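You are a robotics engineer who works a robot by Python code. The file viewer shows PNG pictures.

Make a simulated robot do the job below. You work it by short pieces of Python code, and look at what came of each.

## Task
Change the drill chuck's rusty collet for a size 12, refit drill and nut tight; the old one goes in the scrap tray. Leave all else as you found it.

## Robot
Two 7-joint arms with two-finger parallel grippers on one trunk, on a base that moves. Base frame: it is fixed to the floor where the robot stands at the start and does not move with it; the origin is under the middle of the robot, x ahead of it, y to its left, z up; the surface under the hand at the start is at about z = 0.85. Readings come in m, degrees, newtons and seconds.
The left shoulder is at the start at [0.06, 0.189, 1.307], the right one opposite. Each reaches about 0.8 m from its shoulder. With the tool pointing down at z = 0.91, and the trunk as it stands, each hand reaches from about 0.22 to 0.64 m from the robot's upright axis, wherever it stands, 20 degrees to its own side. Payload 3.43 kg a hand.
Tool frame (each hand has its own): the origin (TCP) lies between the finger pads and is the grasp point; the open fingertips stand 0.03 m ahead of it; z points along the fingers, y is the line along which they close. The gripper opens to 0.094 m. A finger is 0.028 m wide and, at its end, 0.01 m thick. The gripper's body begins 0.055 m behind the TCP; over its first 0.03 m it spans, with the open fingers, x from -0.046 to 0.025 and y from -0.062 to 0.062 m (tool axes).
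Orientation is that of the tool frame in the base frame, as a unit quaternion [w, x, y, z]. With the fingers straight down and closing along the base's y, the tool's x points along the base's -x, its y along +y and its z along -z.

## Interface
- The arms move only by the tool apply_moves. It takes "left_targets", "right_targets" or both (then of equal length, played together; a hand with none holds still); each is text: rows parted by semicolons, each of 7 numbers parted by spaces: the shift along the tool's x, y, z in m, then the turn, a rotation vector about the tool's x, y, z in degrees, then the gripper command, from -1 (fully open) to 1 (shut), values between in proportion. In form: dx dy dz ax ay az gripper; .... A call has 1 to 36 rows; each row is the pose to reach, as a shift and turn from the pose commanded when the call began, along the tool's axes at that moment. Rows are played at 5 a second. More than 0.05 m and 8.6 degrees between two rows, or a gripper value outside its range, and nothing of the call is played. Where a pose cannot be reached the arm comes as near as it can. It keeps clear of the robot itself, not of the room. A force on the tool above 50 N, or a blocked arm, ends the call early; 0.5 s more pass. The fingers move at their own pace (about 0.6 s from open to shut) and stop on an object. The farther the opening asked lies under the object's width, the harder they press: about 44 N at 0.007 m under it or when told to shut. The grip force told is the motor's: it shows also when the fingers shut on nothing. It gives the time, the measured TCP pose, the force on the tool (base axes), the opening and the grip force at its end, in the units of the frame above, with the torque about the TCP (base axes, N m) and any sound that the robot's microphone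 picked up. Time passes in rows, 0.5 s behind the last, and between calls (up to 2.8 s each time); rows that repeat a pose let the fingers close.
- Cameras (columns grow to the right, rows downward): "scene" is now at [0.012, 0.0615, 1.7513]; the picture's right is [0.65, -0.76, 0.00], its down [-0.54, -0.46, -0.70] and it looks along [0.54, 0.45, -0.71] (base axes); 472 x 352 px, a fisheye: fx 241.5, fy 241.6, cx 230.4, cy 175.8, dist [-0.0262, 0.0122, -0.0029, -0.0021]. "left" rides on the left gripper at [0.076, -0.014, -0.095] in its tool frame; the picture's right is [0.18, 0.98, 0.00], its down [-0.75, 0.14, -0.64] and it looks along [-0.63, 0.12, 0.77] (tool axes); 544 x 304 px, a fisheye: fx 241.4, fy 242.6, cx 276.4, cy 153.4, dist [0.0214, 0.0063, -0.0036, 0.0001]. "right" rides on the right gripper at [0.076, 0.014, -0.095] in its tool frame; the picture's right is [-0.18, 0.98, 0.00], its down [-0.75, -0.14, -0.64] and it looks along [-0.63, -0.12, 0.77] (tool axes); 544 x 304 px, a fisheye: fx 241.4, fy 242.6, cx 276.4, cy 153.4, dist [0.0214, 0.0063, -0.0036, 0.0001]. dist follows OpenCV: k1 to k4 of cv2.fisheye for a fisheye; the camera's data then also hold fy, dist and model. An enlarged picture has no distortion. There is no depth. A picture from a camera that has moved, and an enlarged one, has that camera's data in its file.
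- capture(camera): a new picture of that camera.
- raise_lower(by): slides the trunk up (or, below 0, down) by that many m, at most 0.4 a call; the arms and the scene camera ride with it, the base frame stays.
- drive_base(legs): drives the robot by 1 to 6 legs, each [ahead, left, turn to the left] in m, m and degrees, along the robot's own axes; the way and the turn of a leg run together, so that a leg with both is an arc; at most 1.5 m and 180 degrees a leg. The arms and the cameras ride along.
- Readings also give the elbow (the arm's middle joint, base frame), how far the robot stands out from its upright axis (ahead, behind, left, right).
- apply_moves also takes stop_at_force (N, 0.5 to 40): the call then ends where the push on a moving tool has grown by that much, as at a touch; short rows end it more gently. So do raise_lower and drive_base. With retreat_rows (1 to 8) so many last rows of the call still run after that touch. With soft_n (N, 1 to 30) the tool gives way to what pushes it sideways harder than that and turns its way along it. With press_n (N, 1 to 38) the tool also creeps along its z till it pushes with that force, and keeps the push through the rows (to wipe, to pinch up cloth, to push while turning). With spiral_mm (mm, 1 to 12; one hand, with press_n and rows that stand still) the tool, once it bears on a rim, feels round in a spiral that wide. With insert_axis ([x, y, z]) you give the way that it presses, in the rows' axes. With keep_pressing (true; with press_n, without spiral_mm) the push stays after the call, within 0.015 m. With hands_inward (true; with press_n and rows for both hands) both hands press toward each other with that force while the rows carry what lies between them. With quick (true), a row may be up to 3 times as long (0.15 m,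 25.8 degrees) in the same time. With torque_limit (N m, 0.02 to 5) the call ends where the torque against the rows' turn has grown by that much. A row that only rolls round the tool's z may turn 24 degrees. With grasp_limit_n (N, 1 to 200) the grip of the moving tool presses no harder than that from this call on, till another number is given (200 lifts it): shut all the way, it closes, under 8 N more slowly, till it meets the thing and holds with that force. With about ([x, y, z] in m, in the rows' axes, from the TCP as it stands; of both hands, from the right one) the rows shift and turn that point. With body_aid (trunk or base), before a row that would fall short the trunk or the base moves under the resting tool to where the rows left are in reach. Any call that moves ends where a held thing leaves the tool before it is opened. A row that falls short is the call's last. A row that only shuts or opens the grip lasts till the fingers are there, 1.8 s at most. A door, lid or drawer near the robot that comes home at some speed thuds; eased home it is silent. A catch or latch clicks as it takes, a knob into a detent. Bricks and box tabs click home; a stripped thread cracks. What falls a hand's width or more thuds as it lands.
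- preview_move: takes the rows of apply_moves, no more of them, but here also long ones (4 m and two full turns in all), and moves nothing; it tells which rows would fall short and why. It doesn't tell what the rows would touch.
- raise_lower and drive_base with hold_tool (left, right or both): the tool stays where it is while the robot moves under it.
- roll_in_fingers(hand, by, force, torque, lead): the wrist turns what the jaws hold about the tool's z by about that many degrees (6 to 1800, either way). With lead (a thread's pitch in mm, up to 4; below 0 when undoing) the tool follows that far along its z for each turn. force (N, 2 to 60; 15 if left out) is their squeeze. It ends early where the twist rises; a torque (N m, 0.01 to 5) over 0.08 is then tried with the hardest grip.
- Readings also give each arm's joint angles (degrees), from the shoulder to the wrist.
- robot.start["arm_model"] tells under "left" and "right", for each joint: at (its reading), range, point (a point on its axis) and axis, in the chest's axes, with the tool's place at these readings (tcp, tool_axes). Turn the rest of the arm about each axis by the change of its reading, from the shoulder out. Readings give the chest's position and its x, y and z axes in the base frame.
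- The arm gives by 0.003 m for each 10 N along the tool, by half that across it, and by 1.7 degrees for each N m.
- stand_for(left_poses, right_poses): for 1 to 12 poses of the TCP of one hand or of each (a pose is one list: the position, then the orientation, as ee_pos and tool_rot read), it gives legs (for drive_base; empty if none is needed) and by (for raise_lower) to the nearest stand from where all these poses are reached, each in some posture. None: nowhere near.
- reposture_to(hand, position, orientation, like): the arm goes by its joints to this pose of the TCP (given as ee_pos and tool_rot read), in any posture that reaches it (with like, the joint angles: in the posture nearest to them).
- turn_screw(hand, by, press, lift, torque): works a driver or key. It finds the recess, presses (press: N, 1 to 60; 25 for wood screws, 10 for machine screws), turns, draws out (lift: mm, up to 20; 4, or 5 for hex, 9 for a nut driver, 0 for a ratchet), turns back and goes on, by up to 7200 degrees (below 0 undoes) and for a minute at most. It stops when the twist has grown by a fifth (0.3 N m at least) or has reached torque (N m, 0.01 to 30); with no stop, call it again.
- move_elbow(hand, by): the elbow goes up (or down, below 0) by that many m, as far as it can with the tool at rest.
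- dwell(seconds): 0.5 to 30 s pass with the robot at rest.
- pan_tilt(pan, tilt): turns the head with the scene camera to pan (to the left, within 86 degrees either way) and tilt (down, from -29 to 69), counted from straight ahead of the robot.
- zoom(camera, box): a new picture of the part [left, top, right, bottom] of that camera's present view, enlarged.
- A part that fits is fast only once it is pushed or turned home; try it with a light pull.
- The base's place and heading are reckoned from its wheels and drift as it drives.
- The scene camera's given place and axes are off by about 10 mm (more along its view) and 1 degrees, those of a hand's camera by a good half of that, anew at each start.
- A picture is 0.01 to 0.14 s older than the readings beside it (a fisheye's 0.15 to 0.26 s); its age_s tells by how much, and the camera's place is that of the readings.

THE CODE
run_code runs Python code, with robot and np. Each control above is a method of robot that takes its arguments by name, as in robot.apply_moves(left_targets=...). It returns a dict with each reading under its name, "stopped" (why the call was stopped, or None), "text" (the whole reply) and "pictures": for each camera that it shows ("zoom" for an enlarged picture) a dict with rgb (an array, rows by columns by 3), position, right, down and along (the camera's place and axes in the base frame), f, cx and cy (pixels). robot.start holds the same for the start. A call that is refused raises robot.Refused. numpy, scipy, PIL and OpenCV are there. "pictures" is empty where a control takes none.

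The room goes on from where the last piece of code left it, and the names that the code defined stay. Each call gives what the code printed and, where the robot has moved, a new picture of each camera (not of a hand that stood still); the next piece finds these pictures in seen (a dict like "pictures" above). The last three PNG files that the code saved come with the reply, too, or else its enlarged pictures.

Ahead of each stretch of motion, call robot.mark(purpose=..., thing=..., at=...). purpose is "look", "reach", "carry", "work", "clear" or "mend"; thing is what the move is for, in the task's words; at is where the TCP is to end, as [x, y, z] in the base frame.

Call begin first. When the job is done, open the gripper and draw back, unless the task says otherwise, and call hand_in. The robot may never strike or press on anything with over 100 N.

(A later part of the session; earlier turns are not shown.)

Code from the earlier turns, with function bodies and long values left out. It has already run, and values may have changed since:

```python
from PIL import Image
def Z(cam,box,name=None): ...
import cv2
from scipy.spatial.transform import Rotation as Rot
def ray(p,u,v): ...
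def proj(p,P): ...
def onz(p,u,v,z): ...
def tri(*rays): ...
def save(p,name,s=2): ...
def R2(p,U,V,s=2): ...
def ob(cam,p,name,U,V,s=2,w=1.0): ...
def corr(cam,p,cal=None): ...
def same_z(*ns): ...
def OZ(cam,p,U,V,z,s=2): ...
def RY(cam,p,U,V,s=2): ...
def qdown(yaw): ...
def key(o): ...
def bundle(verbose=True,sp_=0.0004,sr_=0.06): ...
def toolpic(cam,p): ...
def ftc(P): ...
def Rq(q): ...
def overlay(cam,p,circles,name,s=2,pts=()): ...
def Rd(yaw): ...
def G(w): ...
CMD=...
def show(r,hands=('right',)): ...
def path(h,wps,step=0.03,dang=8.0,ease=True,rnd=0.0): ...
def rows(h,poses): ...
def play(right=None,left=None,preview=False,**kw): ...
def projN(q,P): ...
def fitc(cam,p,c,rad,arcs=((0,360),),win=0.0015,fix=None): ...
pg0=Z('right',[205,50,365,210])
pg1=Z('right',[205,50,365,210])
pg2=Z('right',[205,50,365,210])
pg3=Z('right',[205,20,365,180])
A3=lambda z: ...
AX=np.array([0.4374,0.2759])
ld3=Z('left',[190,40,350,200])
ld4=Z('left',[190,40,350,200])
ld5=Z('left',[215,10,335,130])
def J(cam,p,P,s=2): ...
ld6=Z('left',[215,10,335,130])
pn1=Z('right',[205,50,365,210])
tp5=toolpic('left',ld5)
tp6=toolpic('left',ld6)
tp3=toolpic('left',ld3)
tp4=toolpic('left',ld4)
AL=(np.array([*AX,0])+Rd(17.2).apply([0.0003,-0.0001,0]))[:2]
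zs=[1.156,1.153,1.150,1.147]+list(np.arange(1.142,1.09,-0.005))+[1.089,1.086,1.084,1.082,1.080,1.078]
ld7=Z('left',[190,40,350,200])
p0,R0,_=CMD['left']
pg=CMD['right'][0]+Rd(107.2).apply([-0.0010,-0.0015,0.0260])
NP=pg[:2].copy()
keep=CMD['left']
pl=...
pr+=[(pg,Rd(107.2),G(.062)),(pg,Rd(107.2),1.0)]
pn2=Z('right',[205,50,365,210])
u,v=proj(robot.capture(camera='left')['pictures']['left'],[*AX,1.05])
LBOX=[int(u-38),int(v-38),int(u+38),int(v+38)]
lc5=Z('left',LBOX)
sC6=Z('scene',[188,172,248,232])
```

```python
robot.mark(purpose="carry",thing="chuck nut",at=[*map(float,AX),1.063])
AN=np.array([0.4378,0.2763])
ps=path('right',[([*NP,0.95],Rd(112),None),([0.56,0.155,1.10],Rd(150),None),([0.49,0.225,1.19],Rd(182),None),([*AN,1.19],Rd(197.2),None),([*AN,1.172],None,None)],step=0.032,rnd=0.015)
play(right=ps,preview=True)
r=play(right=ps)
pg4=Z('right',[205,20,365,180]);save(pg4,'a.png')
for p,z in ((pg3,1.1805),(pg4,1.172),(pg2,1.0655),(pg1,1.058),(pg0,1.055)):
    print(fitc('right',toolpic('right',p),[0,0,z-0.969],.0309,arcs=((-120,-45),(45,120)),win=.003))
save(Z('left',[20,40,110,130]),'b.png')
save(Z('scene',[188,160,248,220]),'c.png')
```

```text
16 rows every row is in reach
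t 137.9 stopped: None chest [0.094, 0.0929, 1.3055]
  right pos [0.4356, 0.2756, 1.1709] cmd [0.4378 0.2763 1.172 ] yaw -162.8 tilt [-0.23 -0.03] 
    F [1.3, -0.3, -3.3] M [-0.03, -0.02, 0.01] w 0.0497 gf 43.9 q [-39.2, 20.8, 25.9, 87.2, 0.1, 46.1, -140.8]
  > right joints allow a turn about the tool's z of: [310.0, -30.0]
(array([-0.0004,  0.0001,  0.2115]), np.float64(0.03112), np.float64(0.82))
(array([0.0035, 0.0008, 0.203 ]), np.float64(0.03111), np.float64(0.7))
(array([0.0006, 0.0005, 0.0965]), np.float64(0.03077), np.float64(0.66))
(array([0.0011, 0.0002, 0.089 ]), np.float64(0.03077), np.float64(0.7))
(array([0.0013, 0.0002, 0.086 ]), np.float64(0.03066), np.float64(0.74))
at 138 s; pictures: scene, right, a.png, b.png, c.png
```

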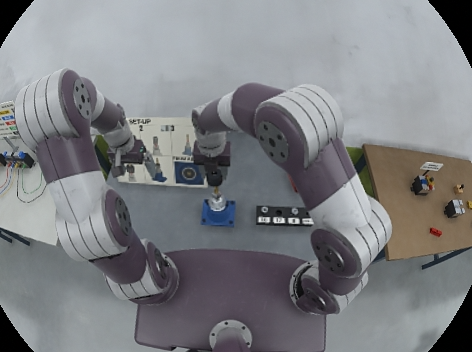

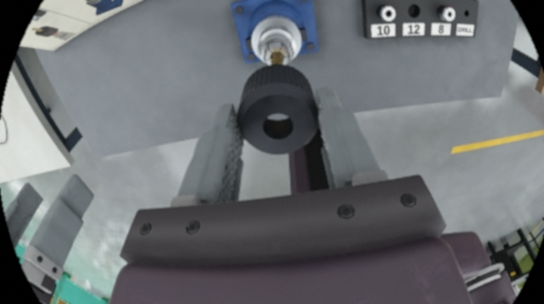

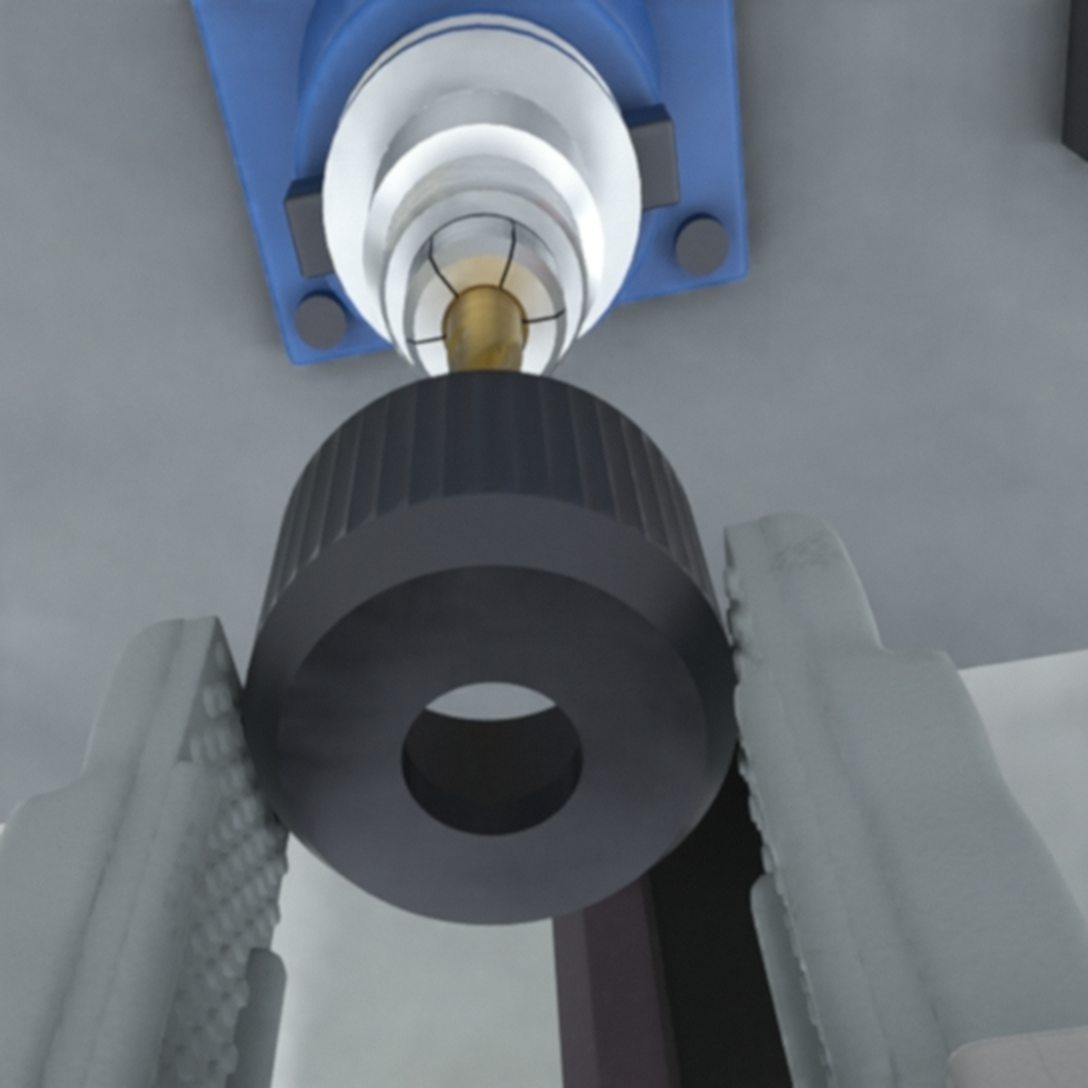

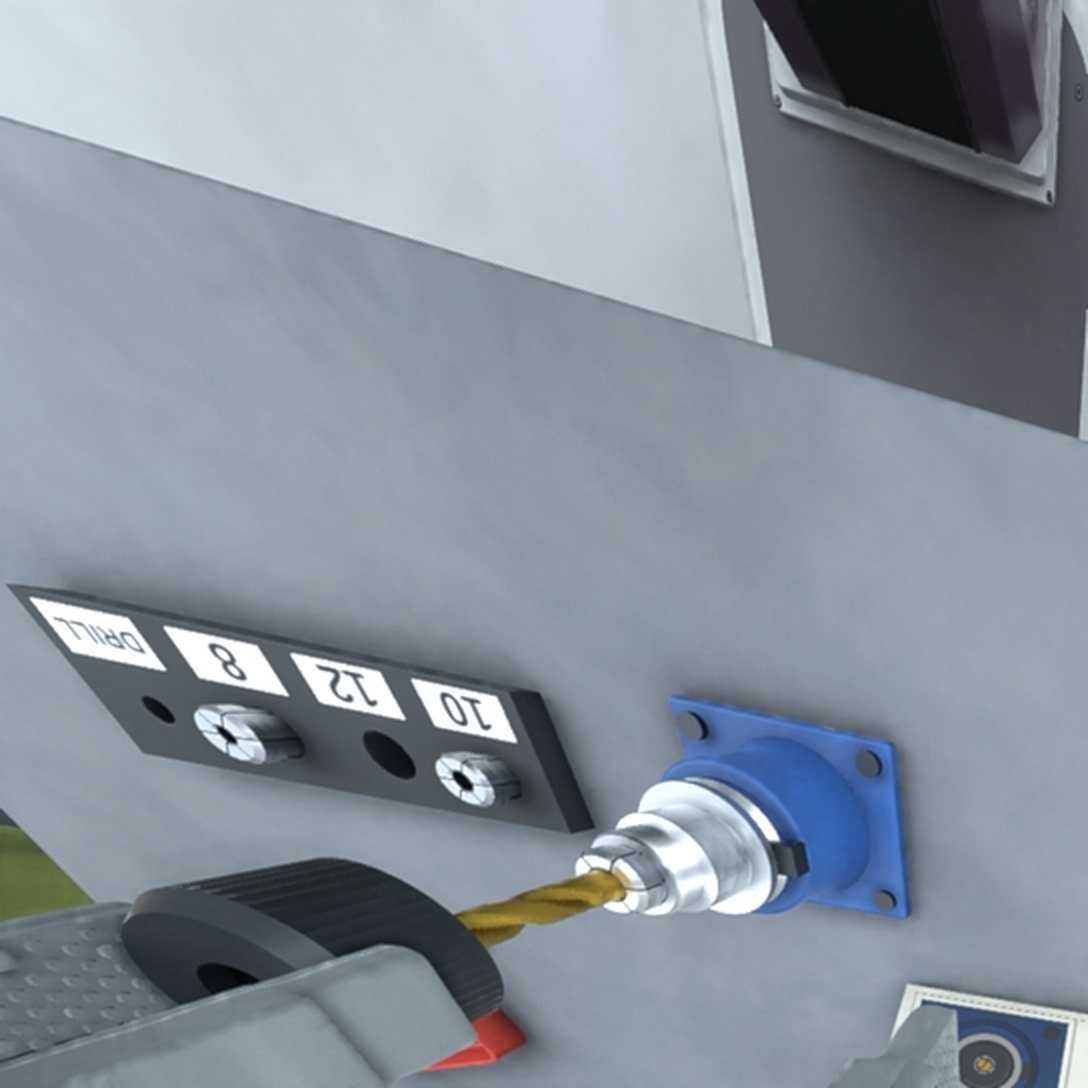

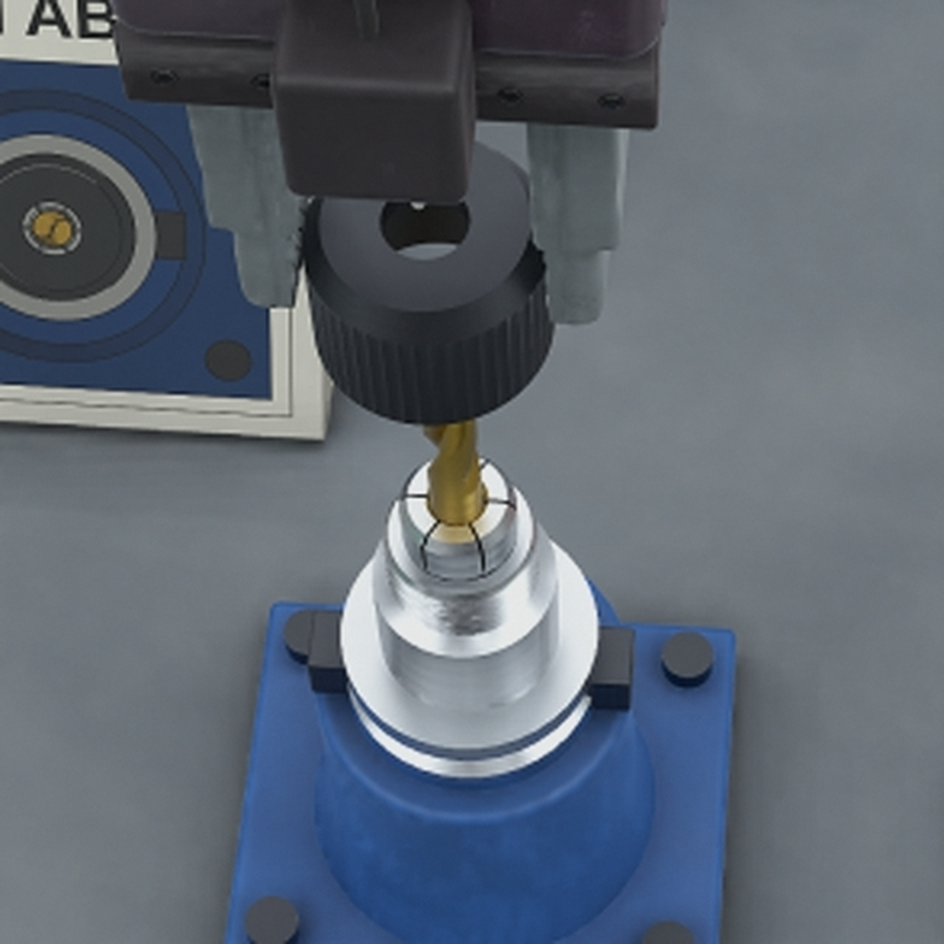

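```python
CMD['right'][0]=np.array([0.4358,0.2757,1.1712]);CMD['right'][1]=Rot.from_rotvec(np.radians([0,0.15,0]))*Rd(197.2)
print(np.degrees(CMD['right'][1].apply([0,0,1])[:2]))
r=play(right=path('right',[([*AX,1.155],Rd(197.2),None),([*AX,1.082],None,None)],step=0.005,ease=False),stop_at_force=5)
pg5=Z('right',[205,50,365,210]);save(pg5,'a.png')
tp=toolpic('right',pg5)
print(fitc('right',tp,[0,0,1.082-0.969],.0309,arcs=((-120,-45),(45,120)),win=.003),fitc('right',tp,[0,0,.0155],.00877,arcs=((-120,120),),win=.002,fix='r'))
lc6=Z('left',LBOX);save(lc6,'b.png')
```

```text
[-0.15  0.  ]
t 142.0 stopped: None chest [0.0941, 0.0931, 1.3055]
  right pos [0.4378, 0.2755, 1.0822] cmd [0.4374 0.2759 1.082 ] yaw -162.8 tilt [-0.11 -0.02] 
    F [0.0, -1.0, -3.0] M [0.0, 0.03, 0.01] w 0.0497 gf 43.9 q [-39.0, 29.8, 30.9, 84.7, 0.1, 34.6, -141.1]
  > right joints allow a turn about the tool's z of: [310.0, -30.0]
(array([ 0.0016, -0.0003,  0.113 ]), np.float64(0.03054), np.float64(0.74)) (array([0.0004, 0.0002, 0.0156]), 0.00877, np.float64(0.9))
at 142 s; pictures: scene, right, a.png, b.png
```

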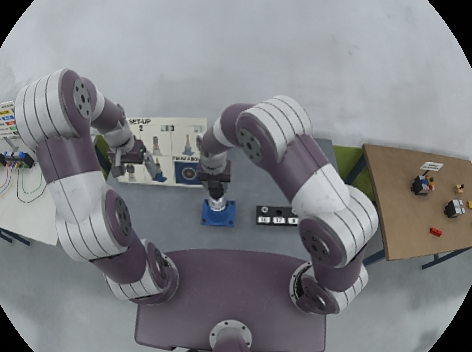

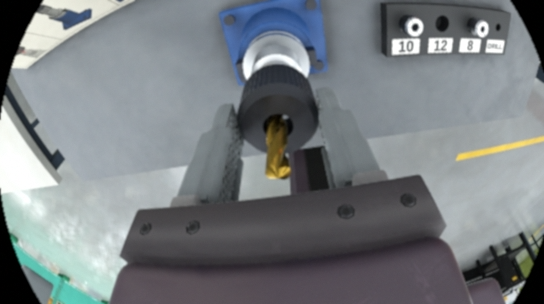

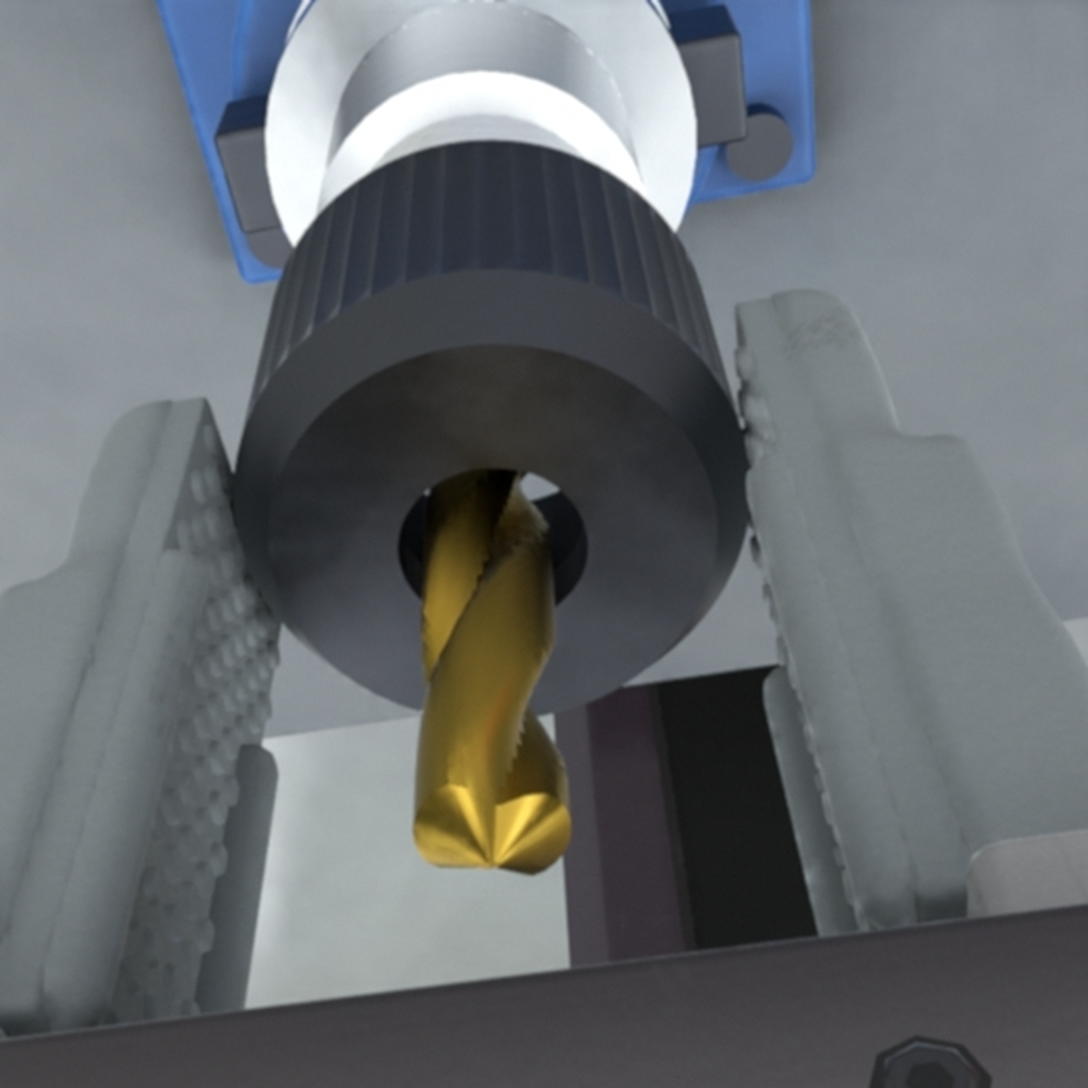

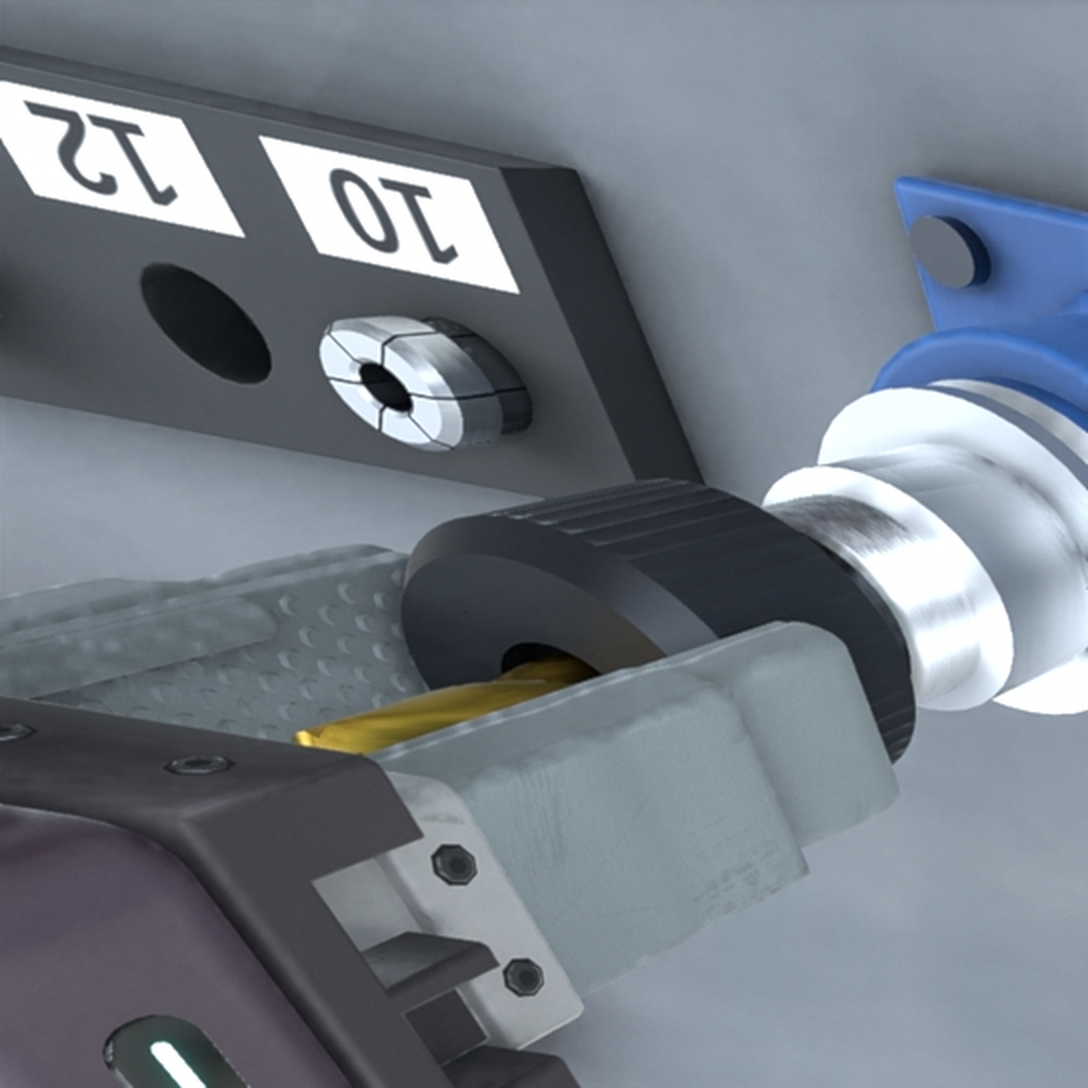

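```python
print(OZ('right',tp,494,867,-0.0248))
AN=(np.array([*AX,0])+Rd(197.2).apply([0.0001,-0.0004,0]))[:2]
r=play(right=[(np.array([*AN,z]),Rd(197.2),1.0) for z in (1.078,1.074,1.070,1.067,1.064,1.062,1.060,1.058,1.056)],stop_at_force=7)
pg6=Z('right',[205,50,365,210]);save(pg6,'a.png')
lc7=Z('left',LBOX);save(lc7,'b.png')
```

```text
[ 0.0004 -0.0002 -0.0248]
t 144.3 stopped: stopped in row 9 (right hand): the force on the tool changed by as much as was asked; the commanded pose now lies on the row's line, as far along as the tool got chest [0.0939, 0.0931, 1.3055]
  right pos [0.4374, 0.2765, 1.0626] cmd [0.4374 0.2765 1.0626] yaw -162.8 tilt [-0.11 -0.02] 
    F [-0.7, -0.1, -2.2] M [0.1, -0.01, 0.02] w 0.0497 gf 43.9 q [-39.1, 32.3, 31.9, 83.6, 0.1, 32.2, -141.0]
  > right joints allow a turn about the tool's z of: [310.0, -30.0]
  > stopped in row 9 (right hand): the force on the tool changed by as much as was asked; the commanded pose now lies on the row's line, as far along as the tool got
at 144 s; pictures: scene, right, a.png, b.png
```

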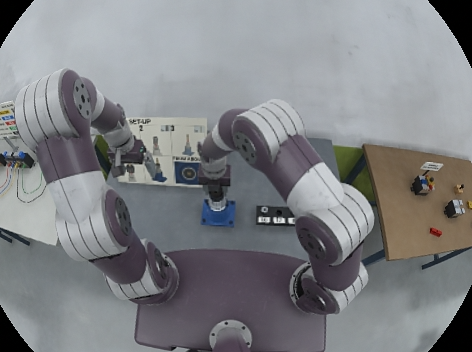

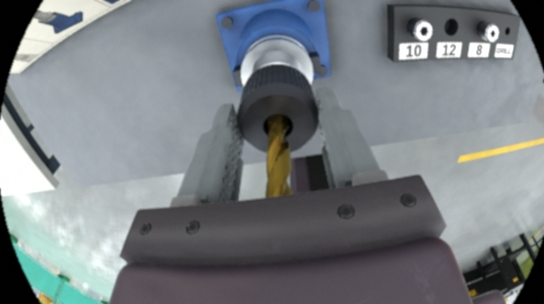

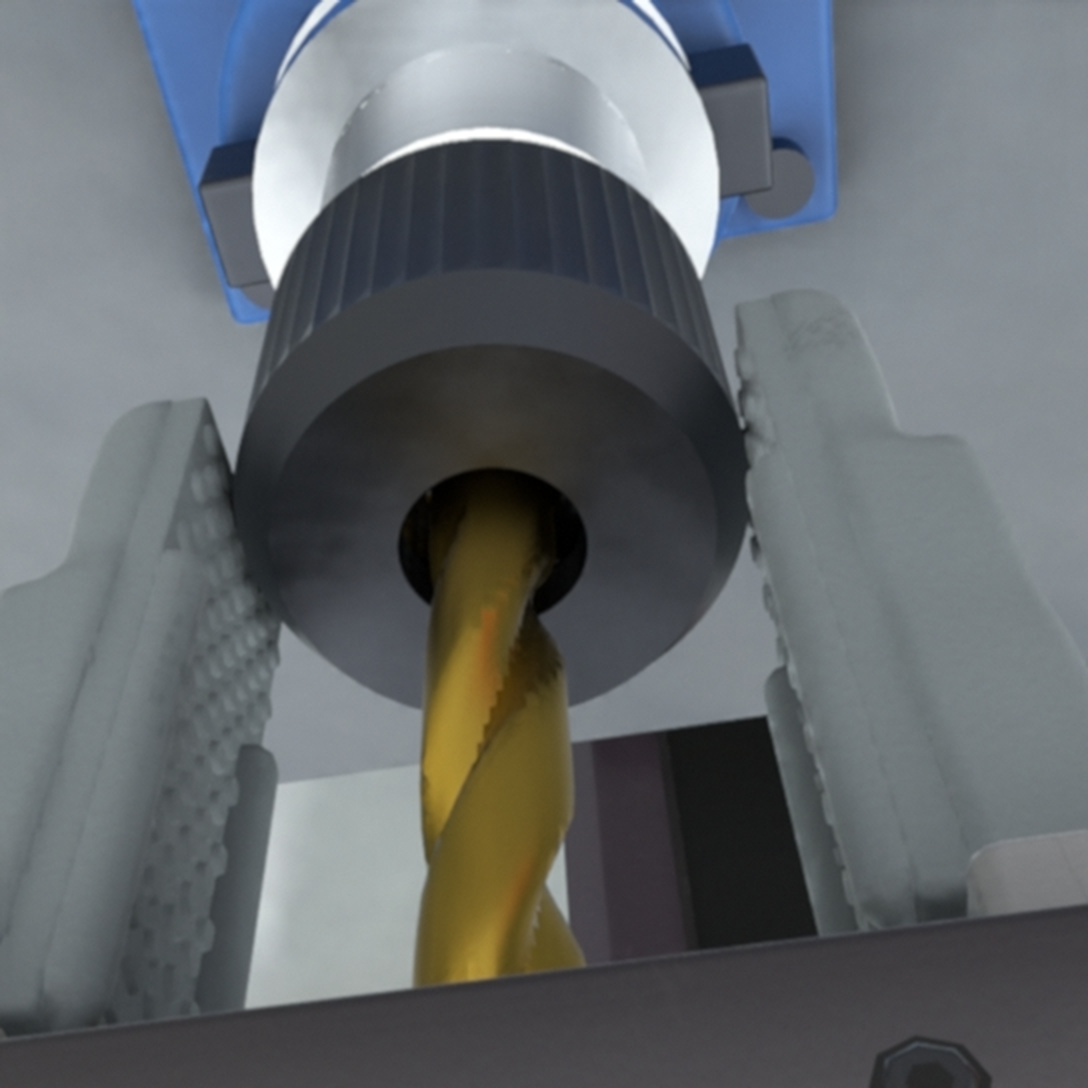

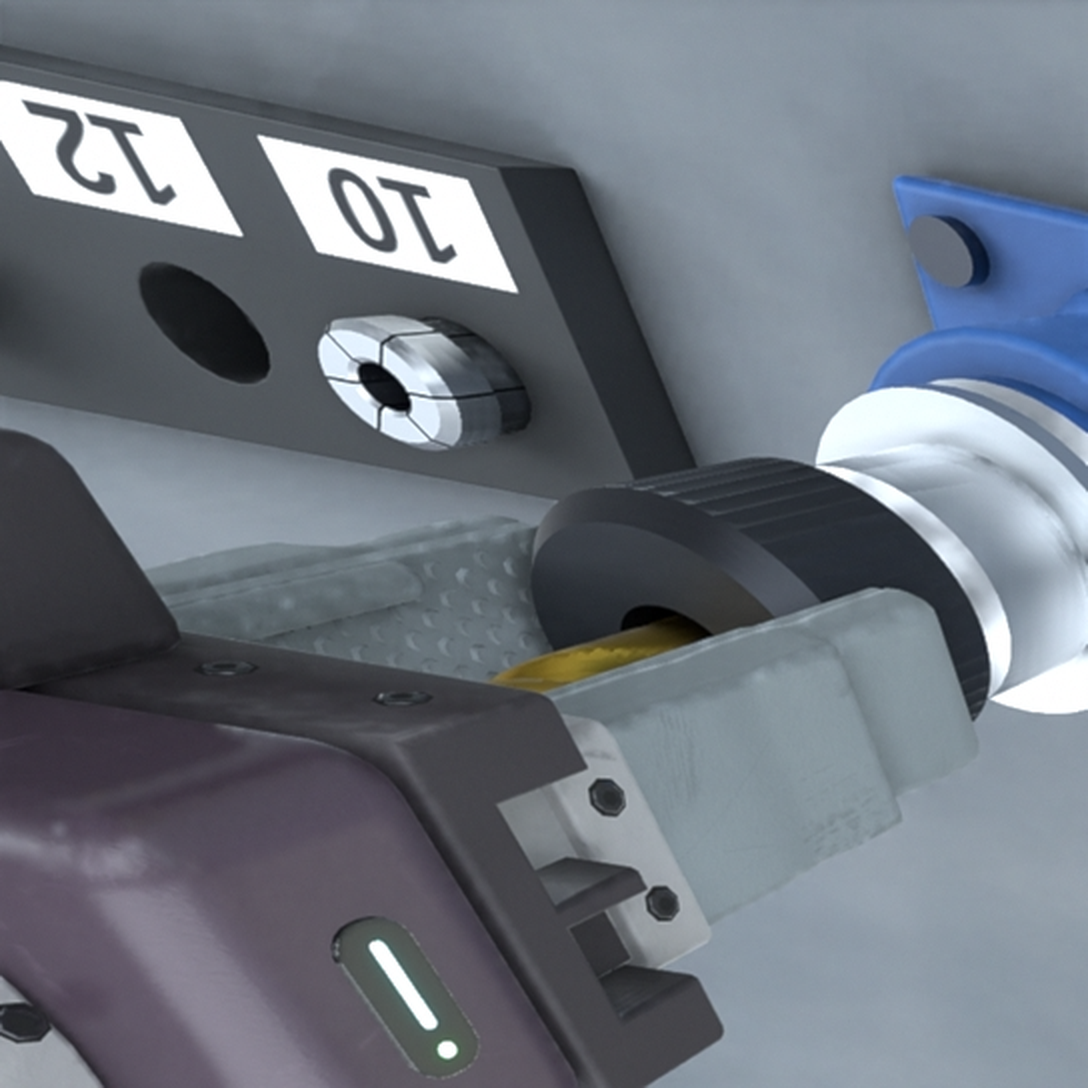

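```python
robot.mark(purpose="work",thing="chuck nut",at=[*map(float,AX),1.056])
angs=[0,8,24]+list(range(46,290,22))
r=robot.apply_moves(right_targets='; '.join(f'0 0 0 0 0 {a} 1' for a in angs),press_n=5,torque_limit=0.5)
show(r);print(angs)
pg7=Z('right',[205,50,365,210]);save(pg7,'a.png')
lc8=Z('left',LBOX);save(lc8,'b.png')
```

```text
t 147.8 stopped: None chest [0.0942, 0.0929, 1.3056]
  right pos [0.439, 0.2753, 1.0606] cmd [0.4374 0.2765 1.0626] yaw -90.8 tilt [ 0.08 -0.08] 
    F [2.1, 0.9, 1.8] M [0.01, 0.0, 0.06] w 0.0497 gf 43.8 q [-39.2, 32.5, 32.0, 83.5, -0.1, 32.0, 147.3]
  > right joints allow a turn about the tool's z of: [20.0, -320.0]
[0, 8, 24, 46, 68, 90, 112, 134, 156, 178, 200, 222, 244, 266, 288]
at 148 s; pictures: scene, right, a.png, b.png
```

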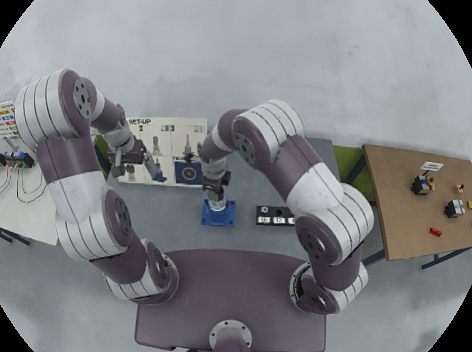

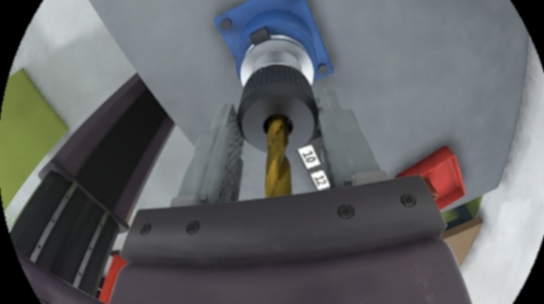

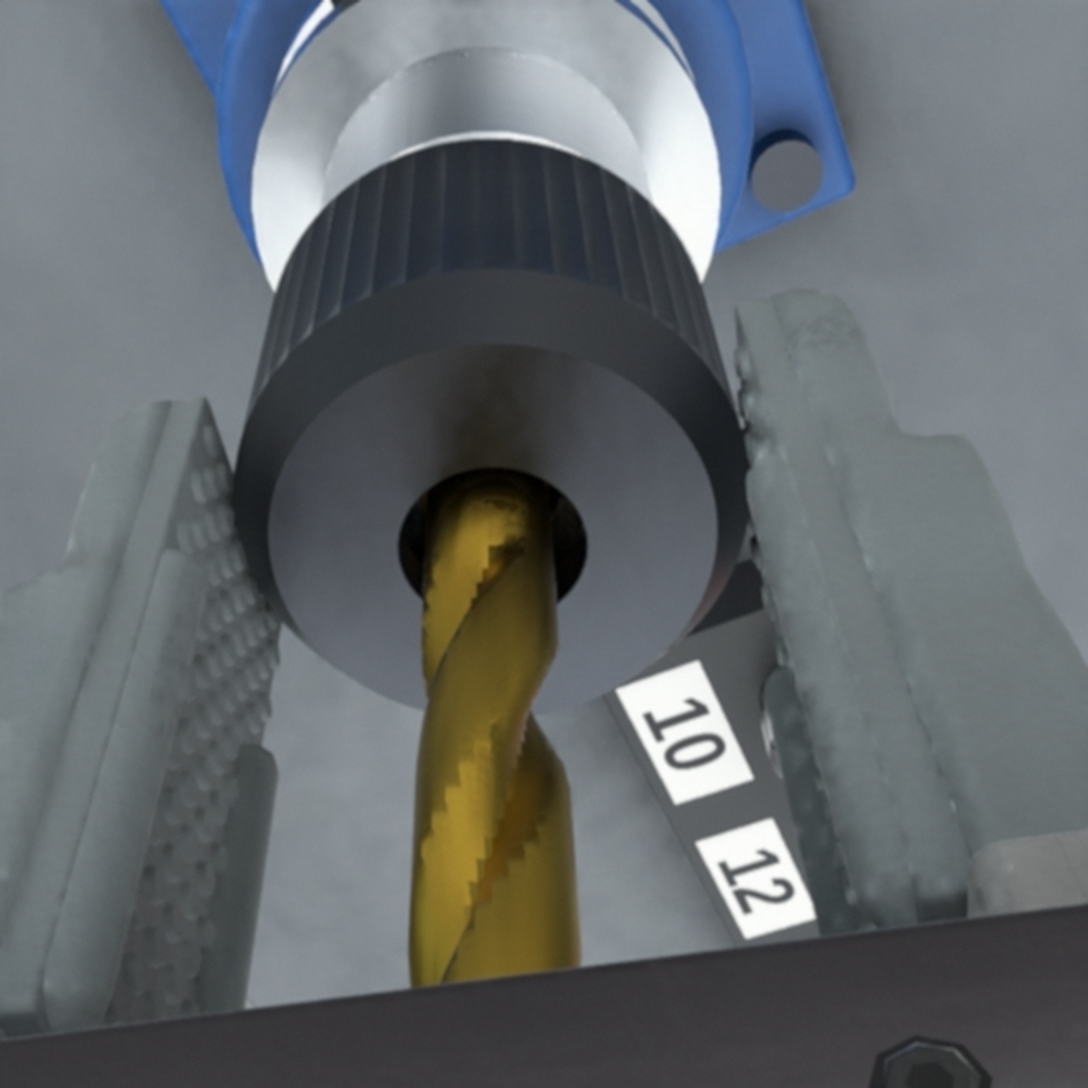

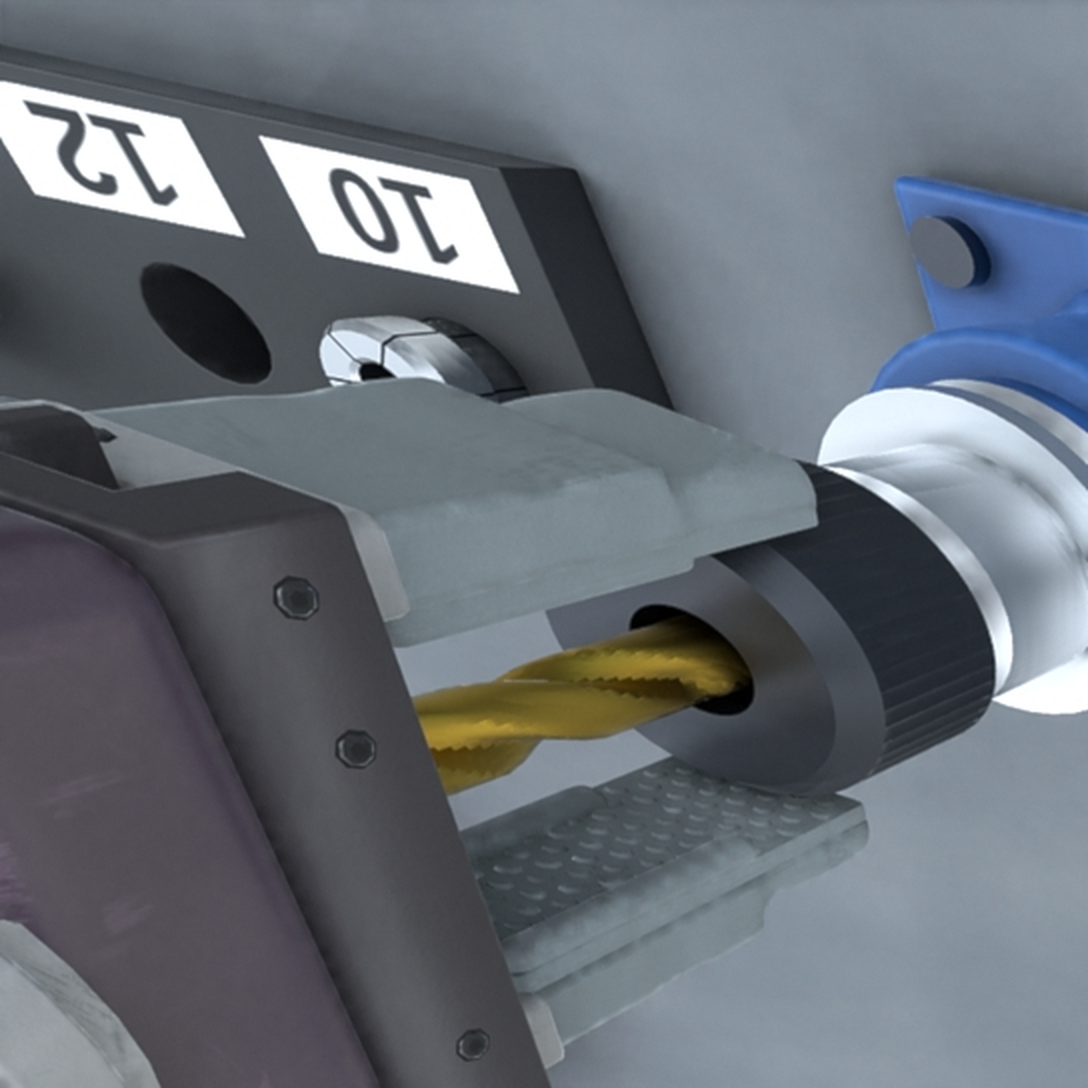

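```python
r=robot.roll_in_fingers(hand='right',by=1620,force=30,torque=1.8,lead=1.2)
show(r)
pg8=Z('right',[205,50,365,210]);save(pg8,'a.png')
lc9=Z('left',LBOX);save(lc9,'b.png')
print(fitc('right',toolpic('right',pg8),[0,0,.0155],.00877,arcs=((-120,120),),win=.003,fix='r'))
```

```text
t 202.6 stopped: it turns too hard, or the strokes slip, at about 0.92 N m chest [0.0939, 0.0929, 1.3056]
  right pos [0.4386, 0.2774, 1.055] cmd [0.4374 0.2765 1.0626] yaw -27.5 tilt [ 0.08 -0.14] 
    F [-0.1, -0.1, -0.1] M [0.0, 0.01, -0.02] w 0.0753 gf 0.1 q [-39.2, 33.1, 32.5, 82.8, -0.3, 31.6, 84.3]
  > fingers rolled: 1170.0
  > strokes: 9
  > stopped: it turns too hard, or the strokes slip, at about 0.92 N m
(array([-0.0009, -0.0005,  0.0177]), 0.00877, np.float64(0.57))
at 203 s; pictures: scene, right, a.png, b.png
```

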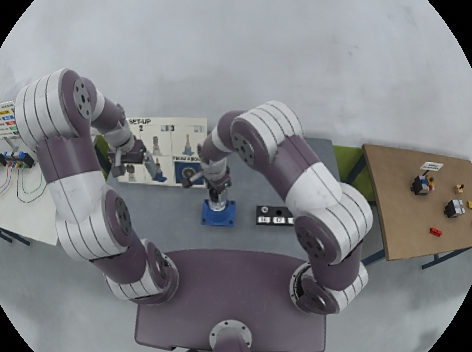

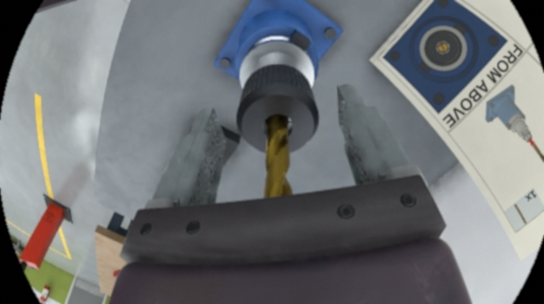

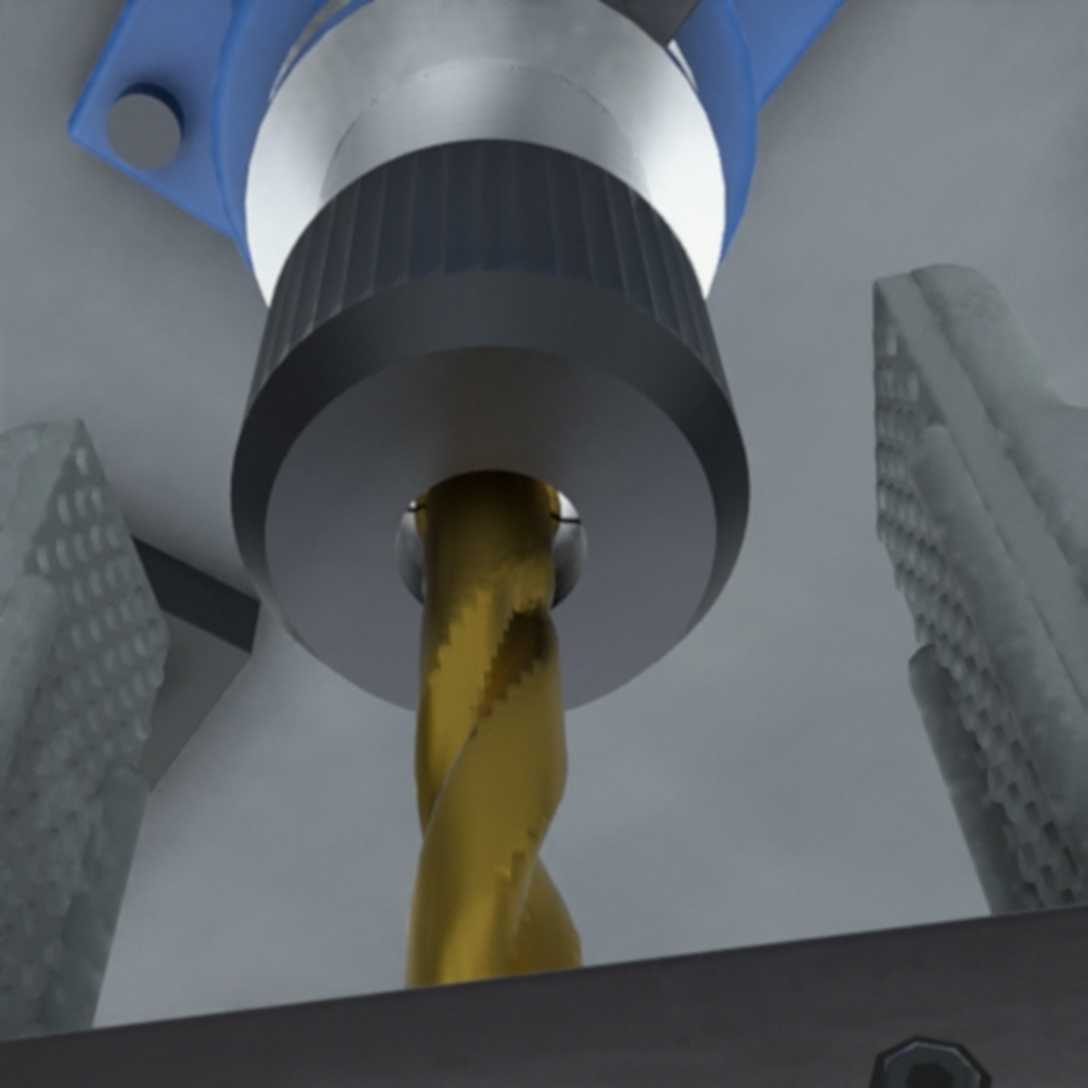

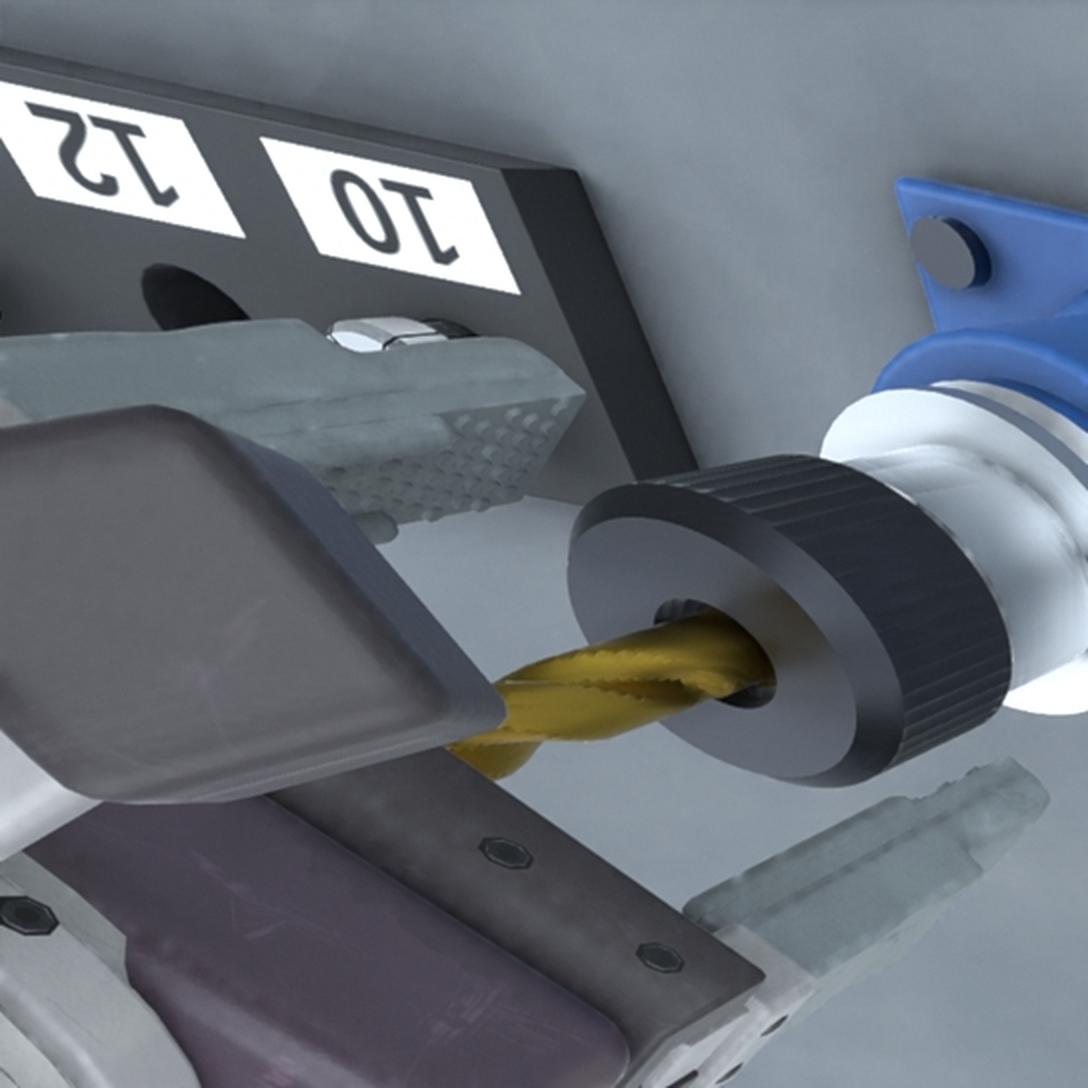

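```python
for nm,p in (('orig',pg0),('1 turn off',pg1),('thread start',pg6),('288',pg7),('now',pg8)):
    tp=toolpic('right',p)
    a=fitc('right',tp,[0,0,.0155],.0208,arcs=((-165,-115),(-100,100),(115,165)),win=.001,fix='r')
    dz={'orig':0,'1 turn off':.002,'thread start':.0065,'288':.005,'now':0}[nm]
    b=fitc('right',tp,[0.001,0,.086+dz],.0307,arcs=((-115,-50),(50,115)),win=.0012,fix='r')
    print(nm,a,b,'gap',round((b[0][2]-a[0][2])*1000,2))
# travel of the nut seen by the resting left camera, referred to the fixture
g=lambda p:cv2.cvtColor(p['rgb'],cv2.COLOR_RGB2GRAY).astype(np.float32)
for nm,p,z in (('start',lc7,1.0468),('288',lc8,1.0456),('now',lc9,1.0405)):
    sh=cv2.phaseCorrelate(g(lc9)[70:200,420:544],g(p)[70:200,420:544],cv2.createHanningWindow((124,130),cv2.CV_32F))[0]
    print(nm,np.round(sh,2))
print('px per mm (2x)',J('left',lc9,A3(1.043))[:,2]/1000)
ims=[Image.fromarray(p['rgb'][215:405,255:525]).resize((1080,760),Image.LANCZOS) for p in (lc7,lc8,lc9)]
for i,nm in zip(ims,'abc'): i.save(nm+'.png')
```

```text
orig (array([-0.0005, -0.    ,  0.0151]), 0.0208, np.float64(0.86)) (array([0.0012, 0.0002, 0.0864]), 0.0307, np.float64(0.86)) gap 71.32
1 turn off (array([-0.0003,  0.0003,  0.0161]), 0.0208, np.float64(0.81)) (array([0.0012, 0.0003, 0.0887]), 0.0307, np.float64(0.75)) gap 72.6
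thread start (array([-0.0001,  0.0001,  0.0166]), 0.0208, np.float64(0.81)) (array([0.0014, 0.0003, 0.0936]), 0.0307, np.float64(0.8)) gap 76.95
288 (array([0.0001, 0.0001, 0.0163]), 0.0208, np.float64(0.86)) (array([0.0014, 0.0003, 0.0925]), 0.0307, np.float64(0.77)) gap 76.21
now (array([ 0.0002, -0.0001,  0.0159]), 0.0208, np.float64(0.79)) (array([0.0016, 0.0002, 0.0873]), 0.0307, np.float64(0.86)) gap 71.45
start [-0.5  -0.37]
288 [0.28 0.11]
now [0.5 0.5]
px per mm (2x) [-4.7029  1.557 ]
at 203 s; pictures: a.png, b.png, c.png
```

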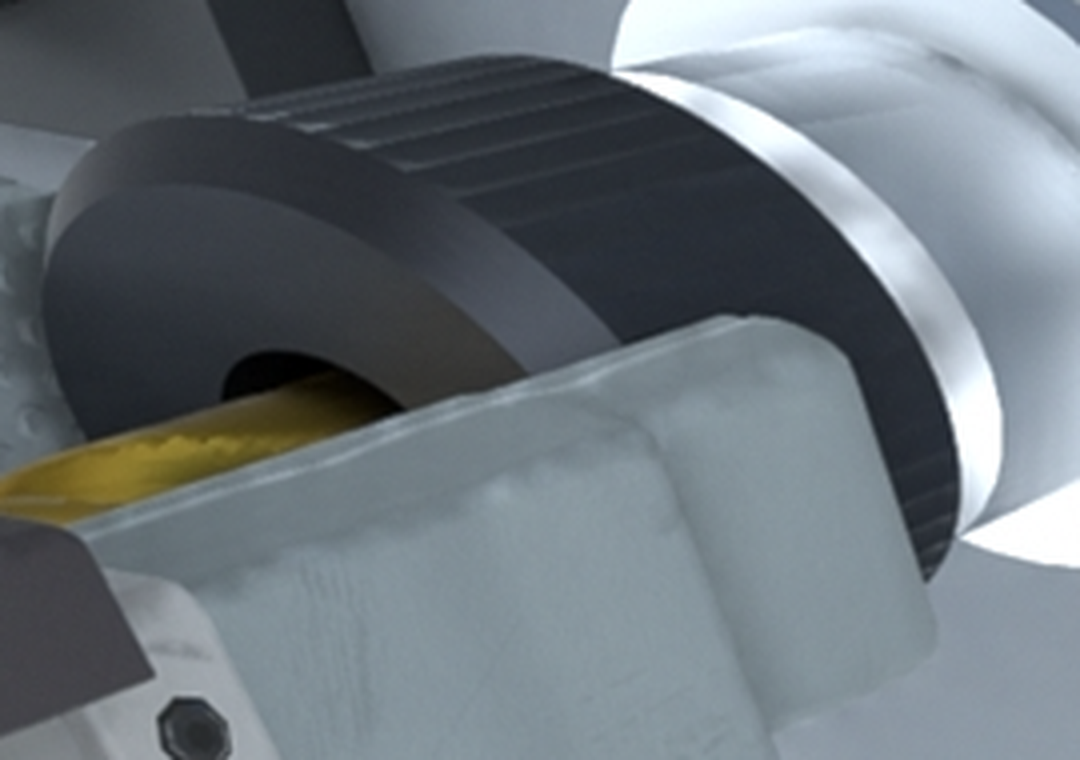

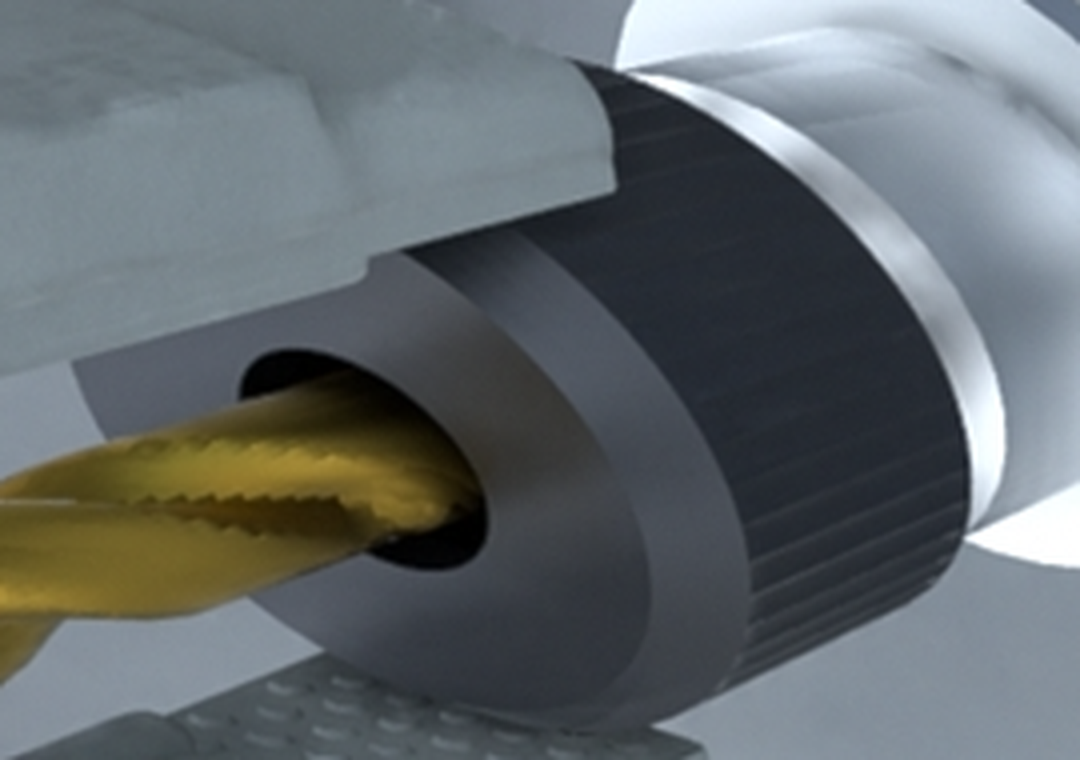

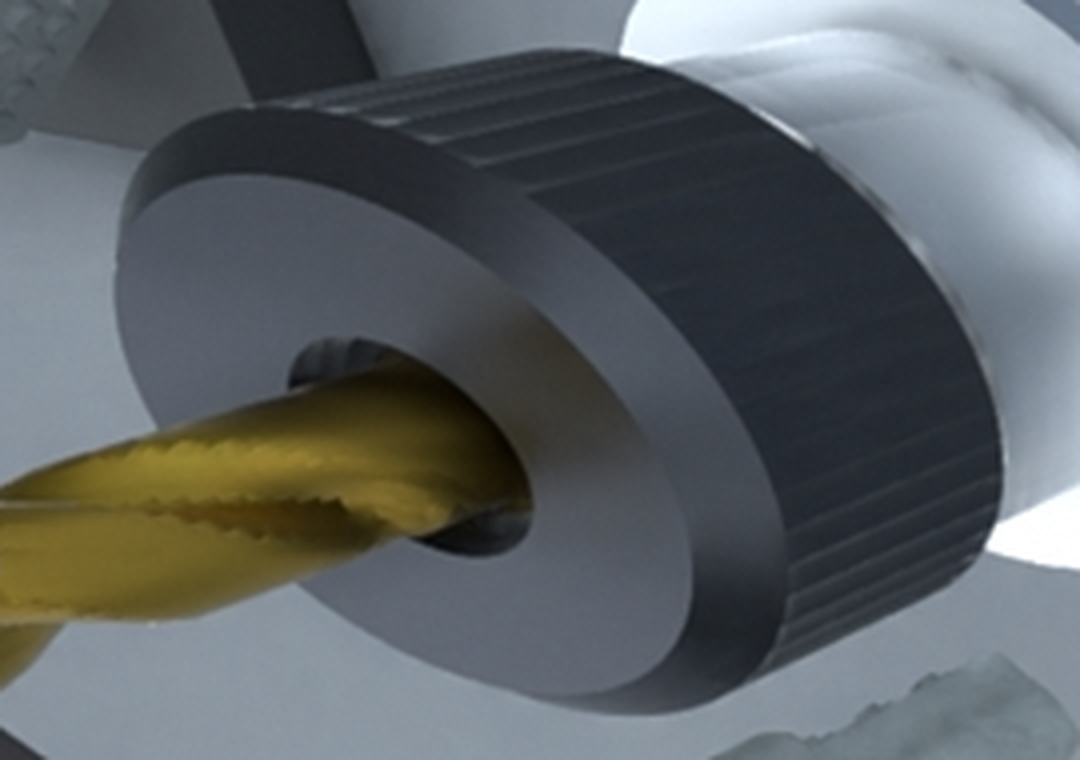

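```python
robot.mark(purpose="work",thing="chuck nut",at=[*map(float,AX),1.055])
angs=[0,0,0,4,8,12,16,20,24]
r=robot.apply_moves(right_targets='; '.join(f'0 0 0 0 0 {a} 1' for a in angs),torque_limit=1.8,grasp_limit_n=200)
show(r)
pg9=Z('right',[205,50,365,210]);save(pg9,'a.png')
lc10=Z('left',LBOX)
Image.fromarray(lc10['rgb'][215:405,255:525]).resize((1080,760),Image.LANCZOS).save('b.png')
```

```text
t 205.4 stopped: None chest [0.0938, 0.0927, 1.3055]
  right pos [0.4383, 0.2774, 1.0545] cmd [0.4374 0.2765 1.0626] yaw -50.2 tilt [ 0.01 -0.26] 
    F [0.5, -2.2, 0.3] M [-0.01, 0.01, 0.92] w 0.0493 gf 44.0 q [-39.2, 33.3, 32.5, 82.6, -0.3, 31.9, 106.9]
  > right joints allow a turn about the tool's z of: [60.0, -280.0]
at 205 s; pictures: scene, right, a.png, b.png
```

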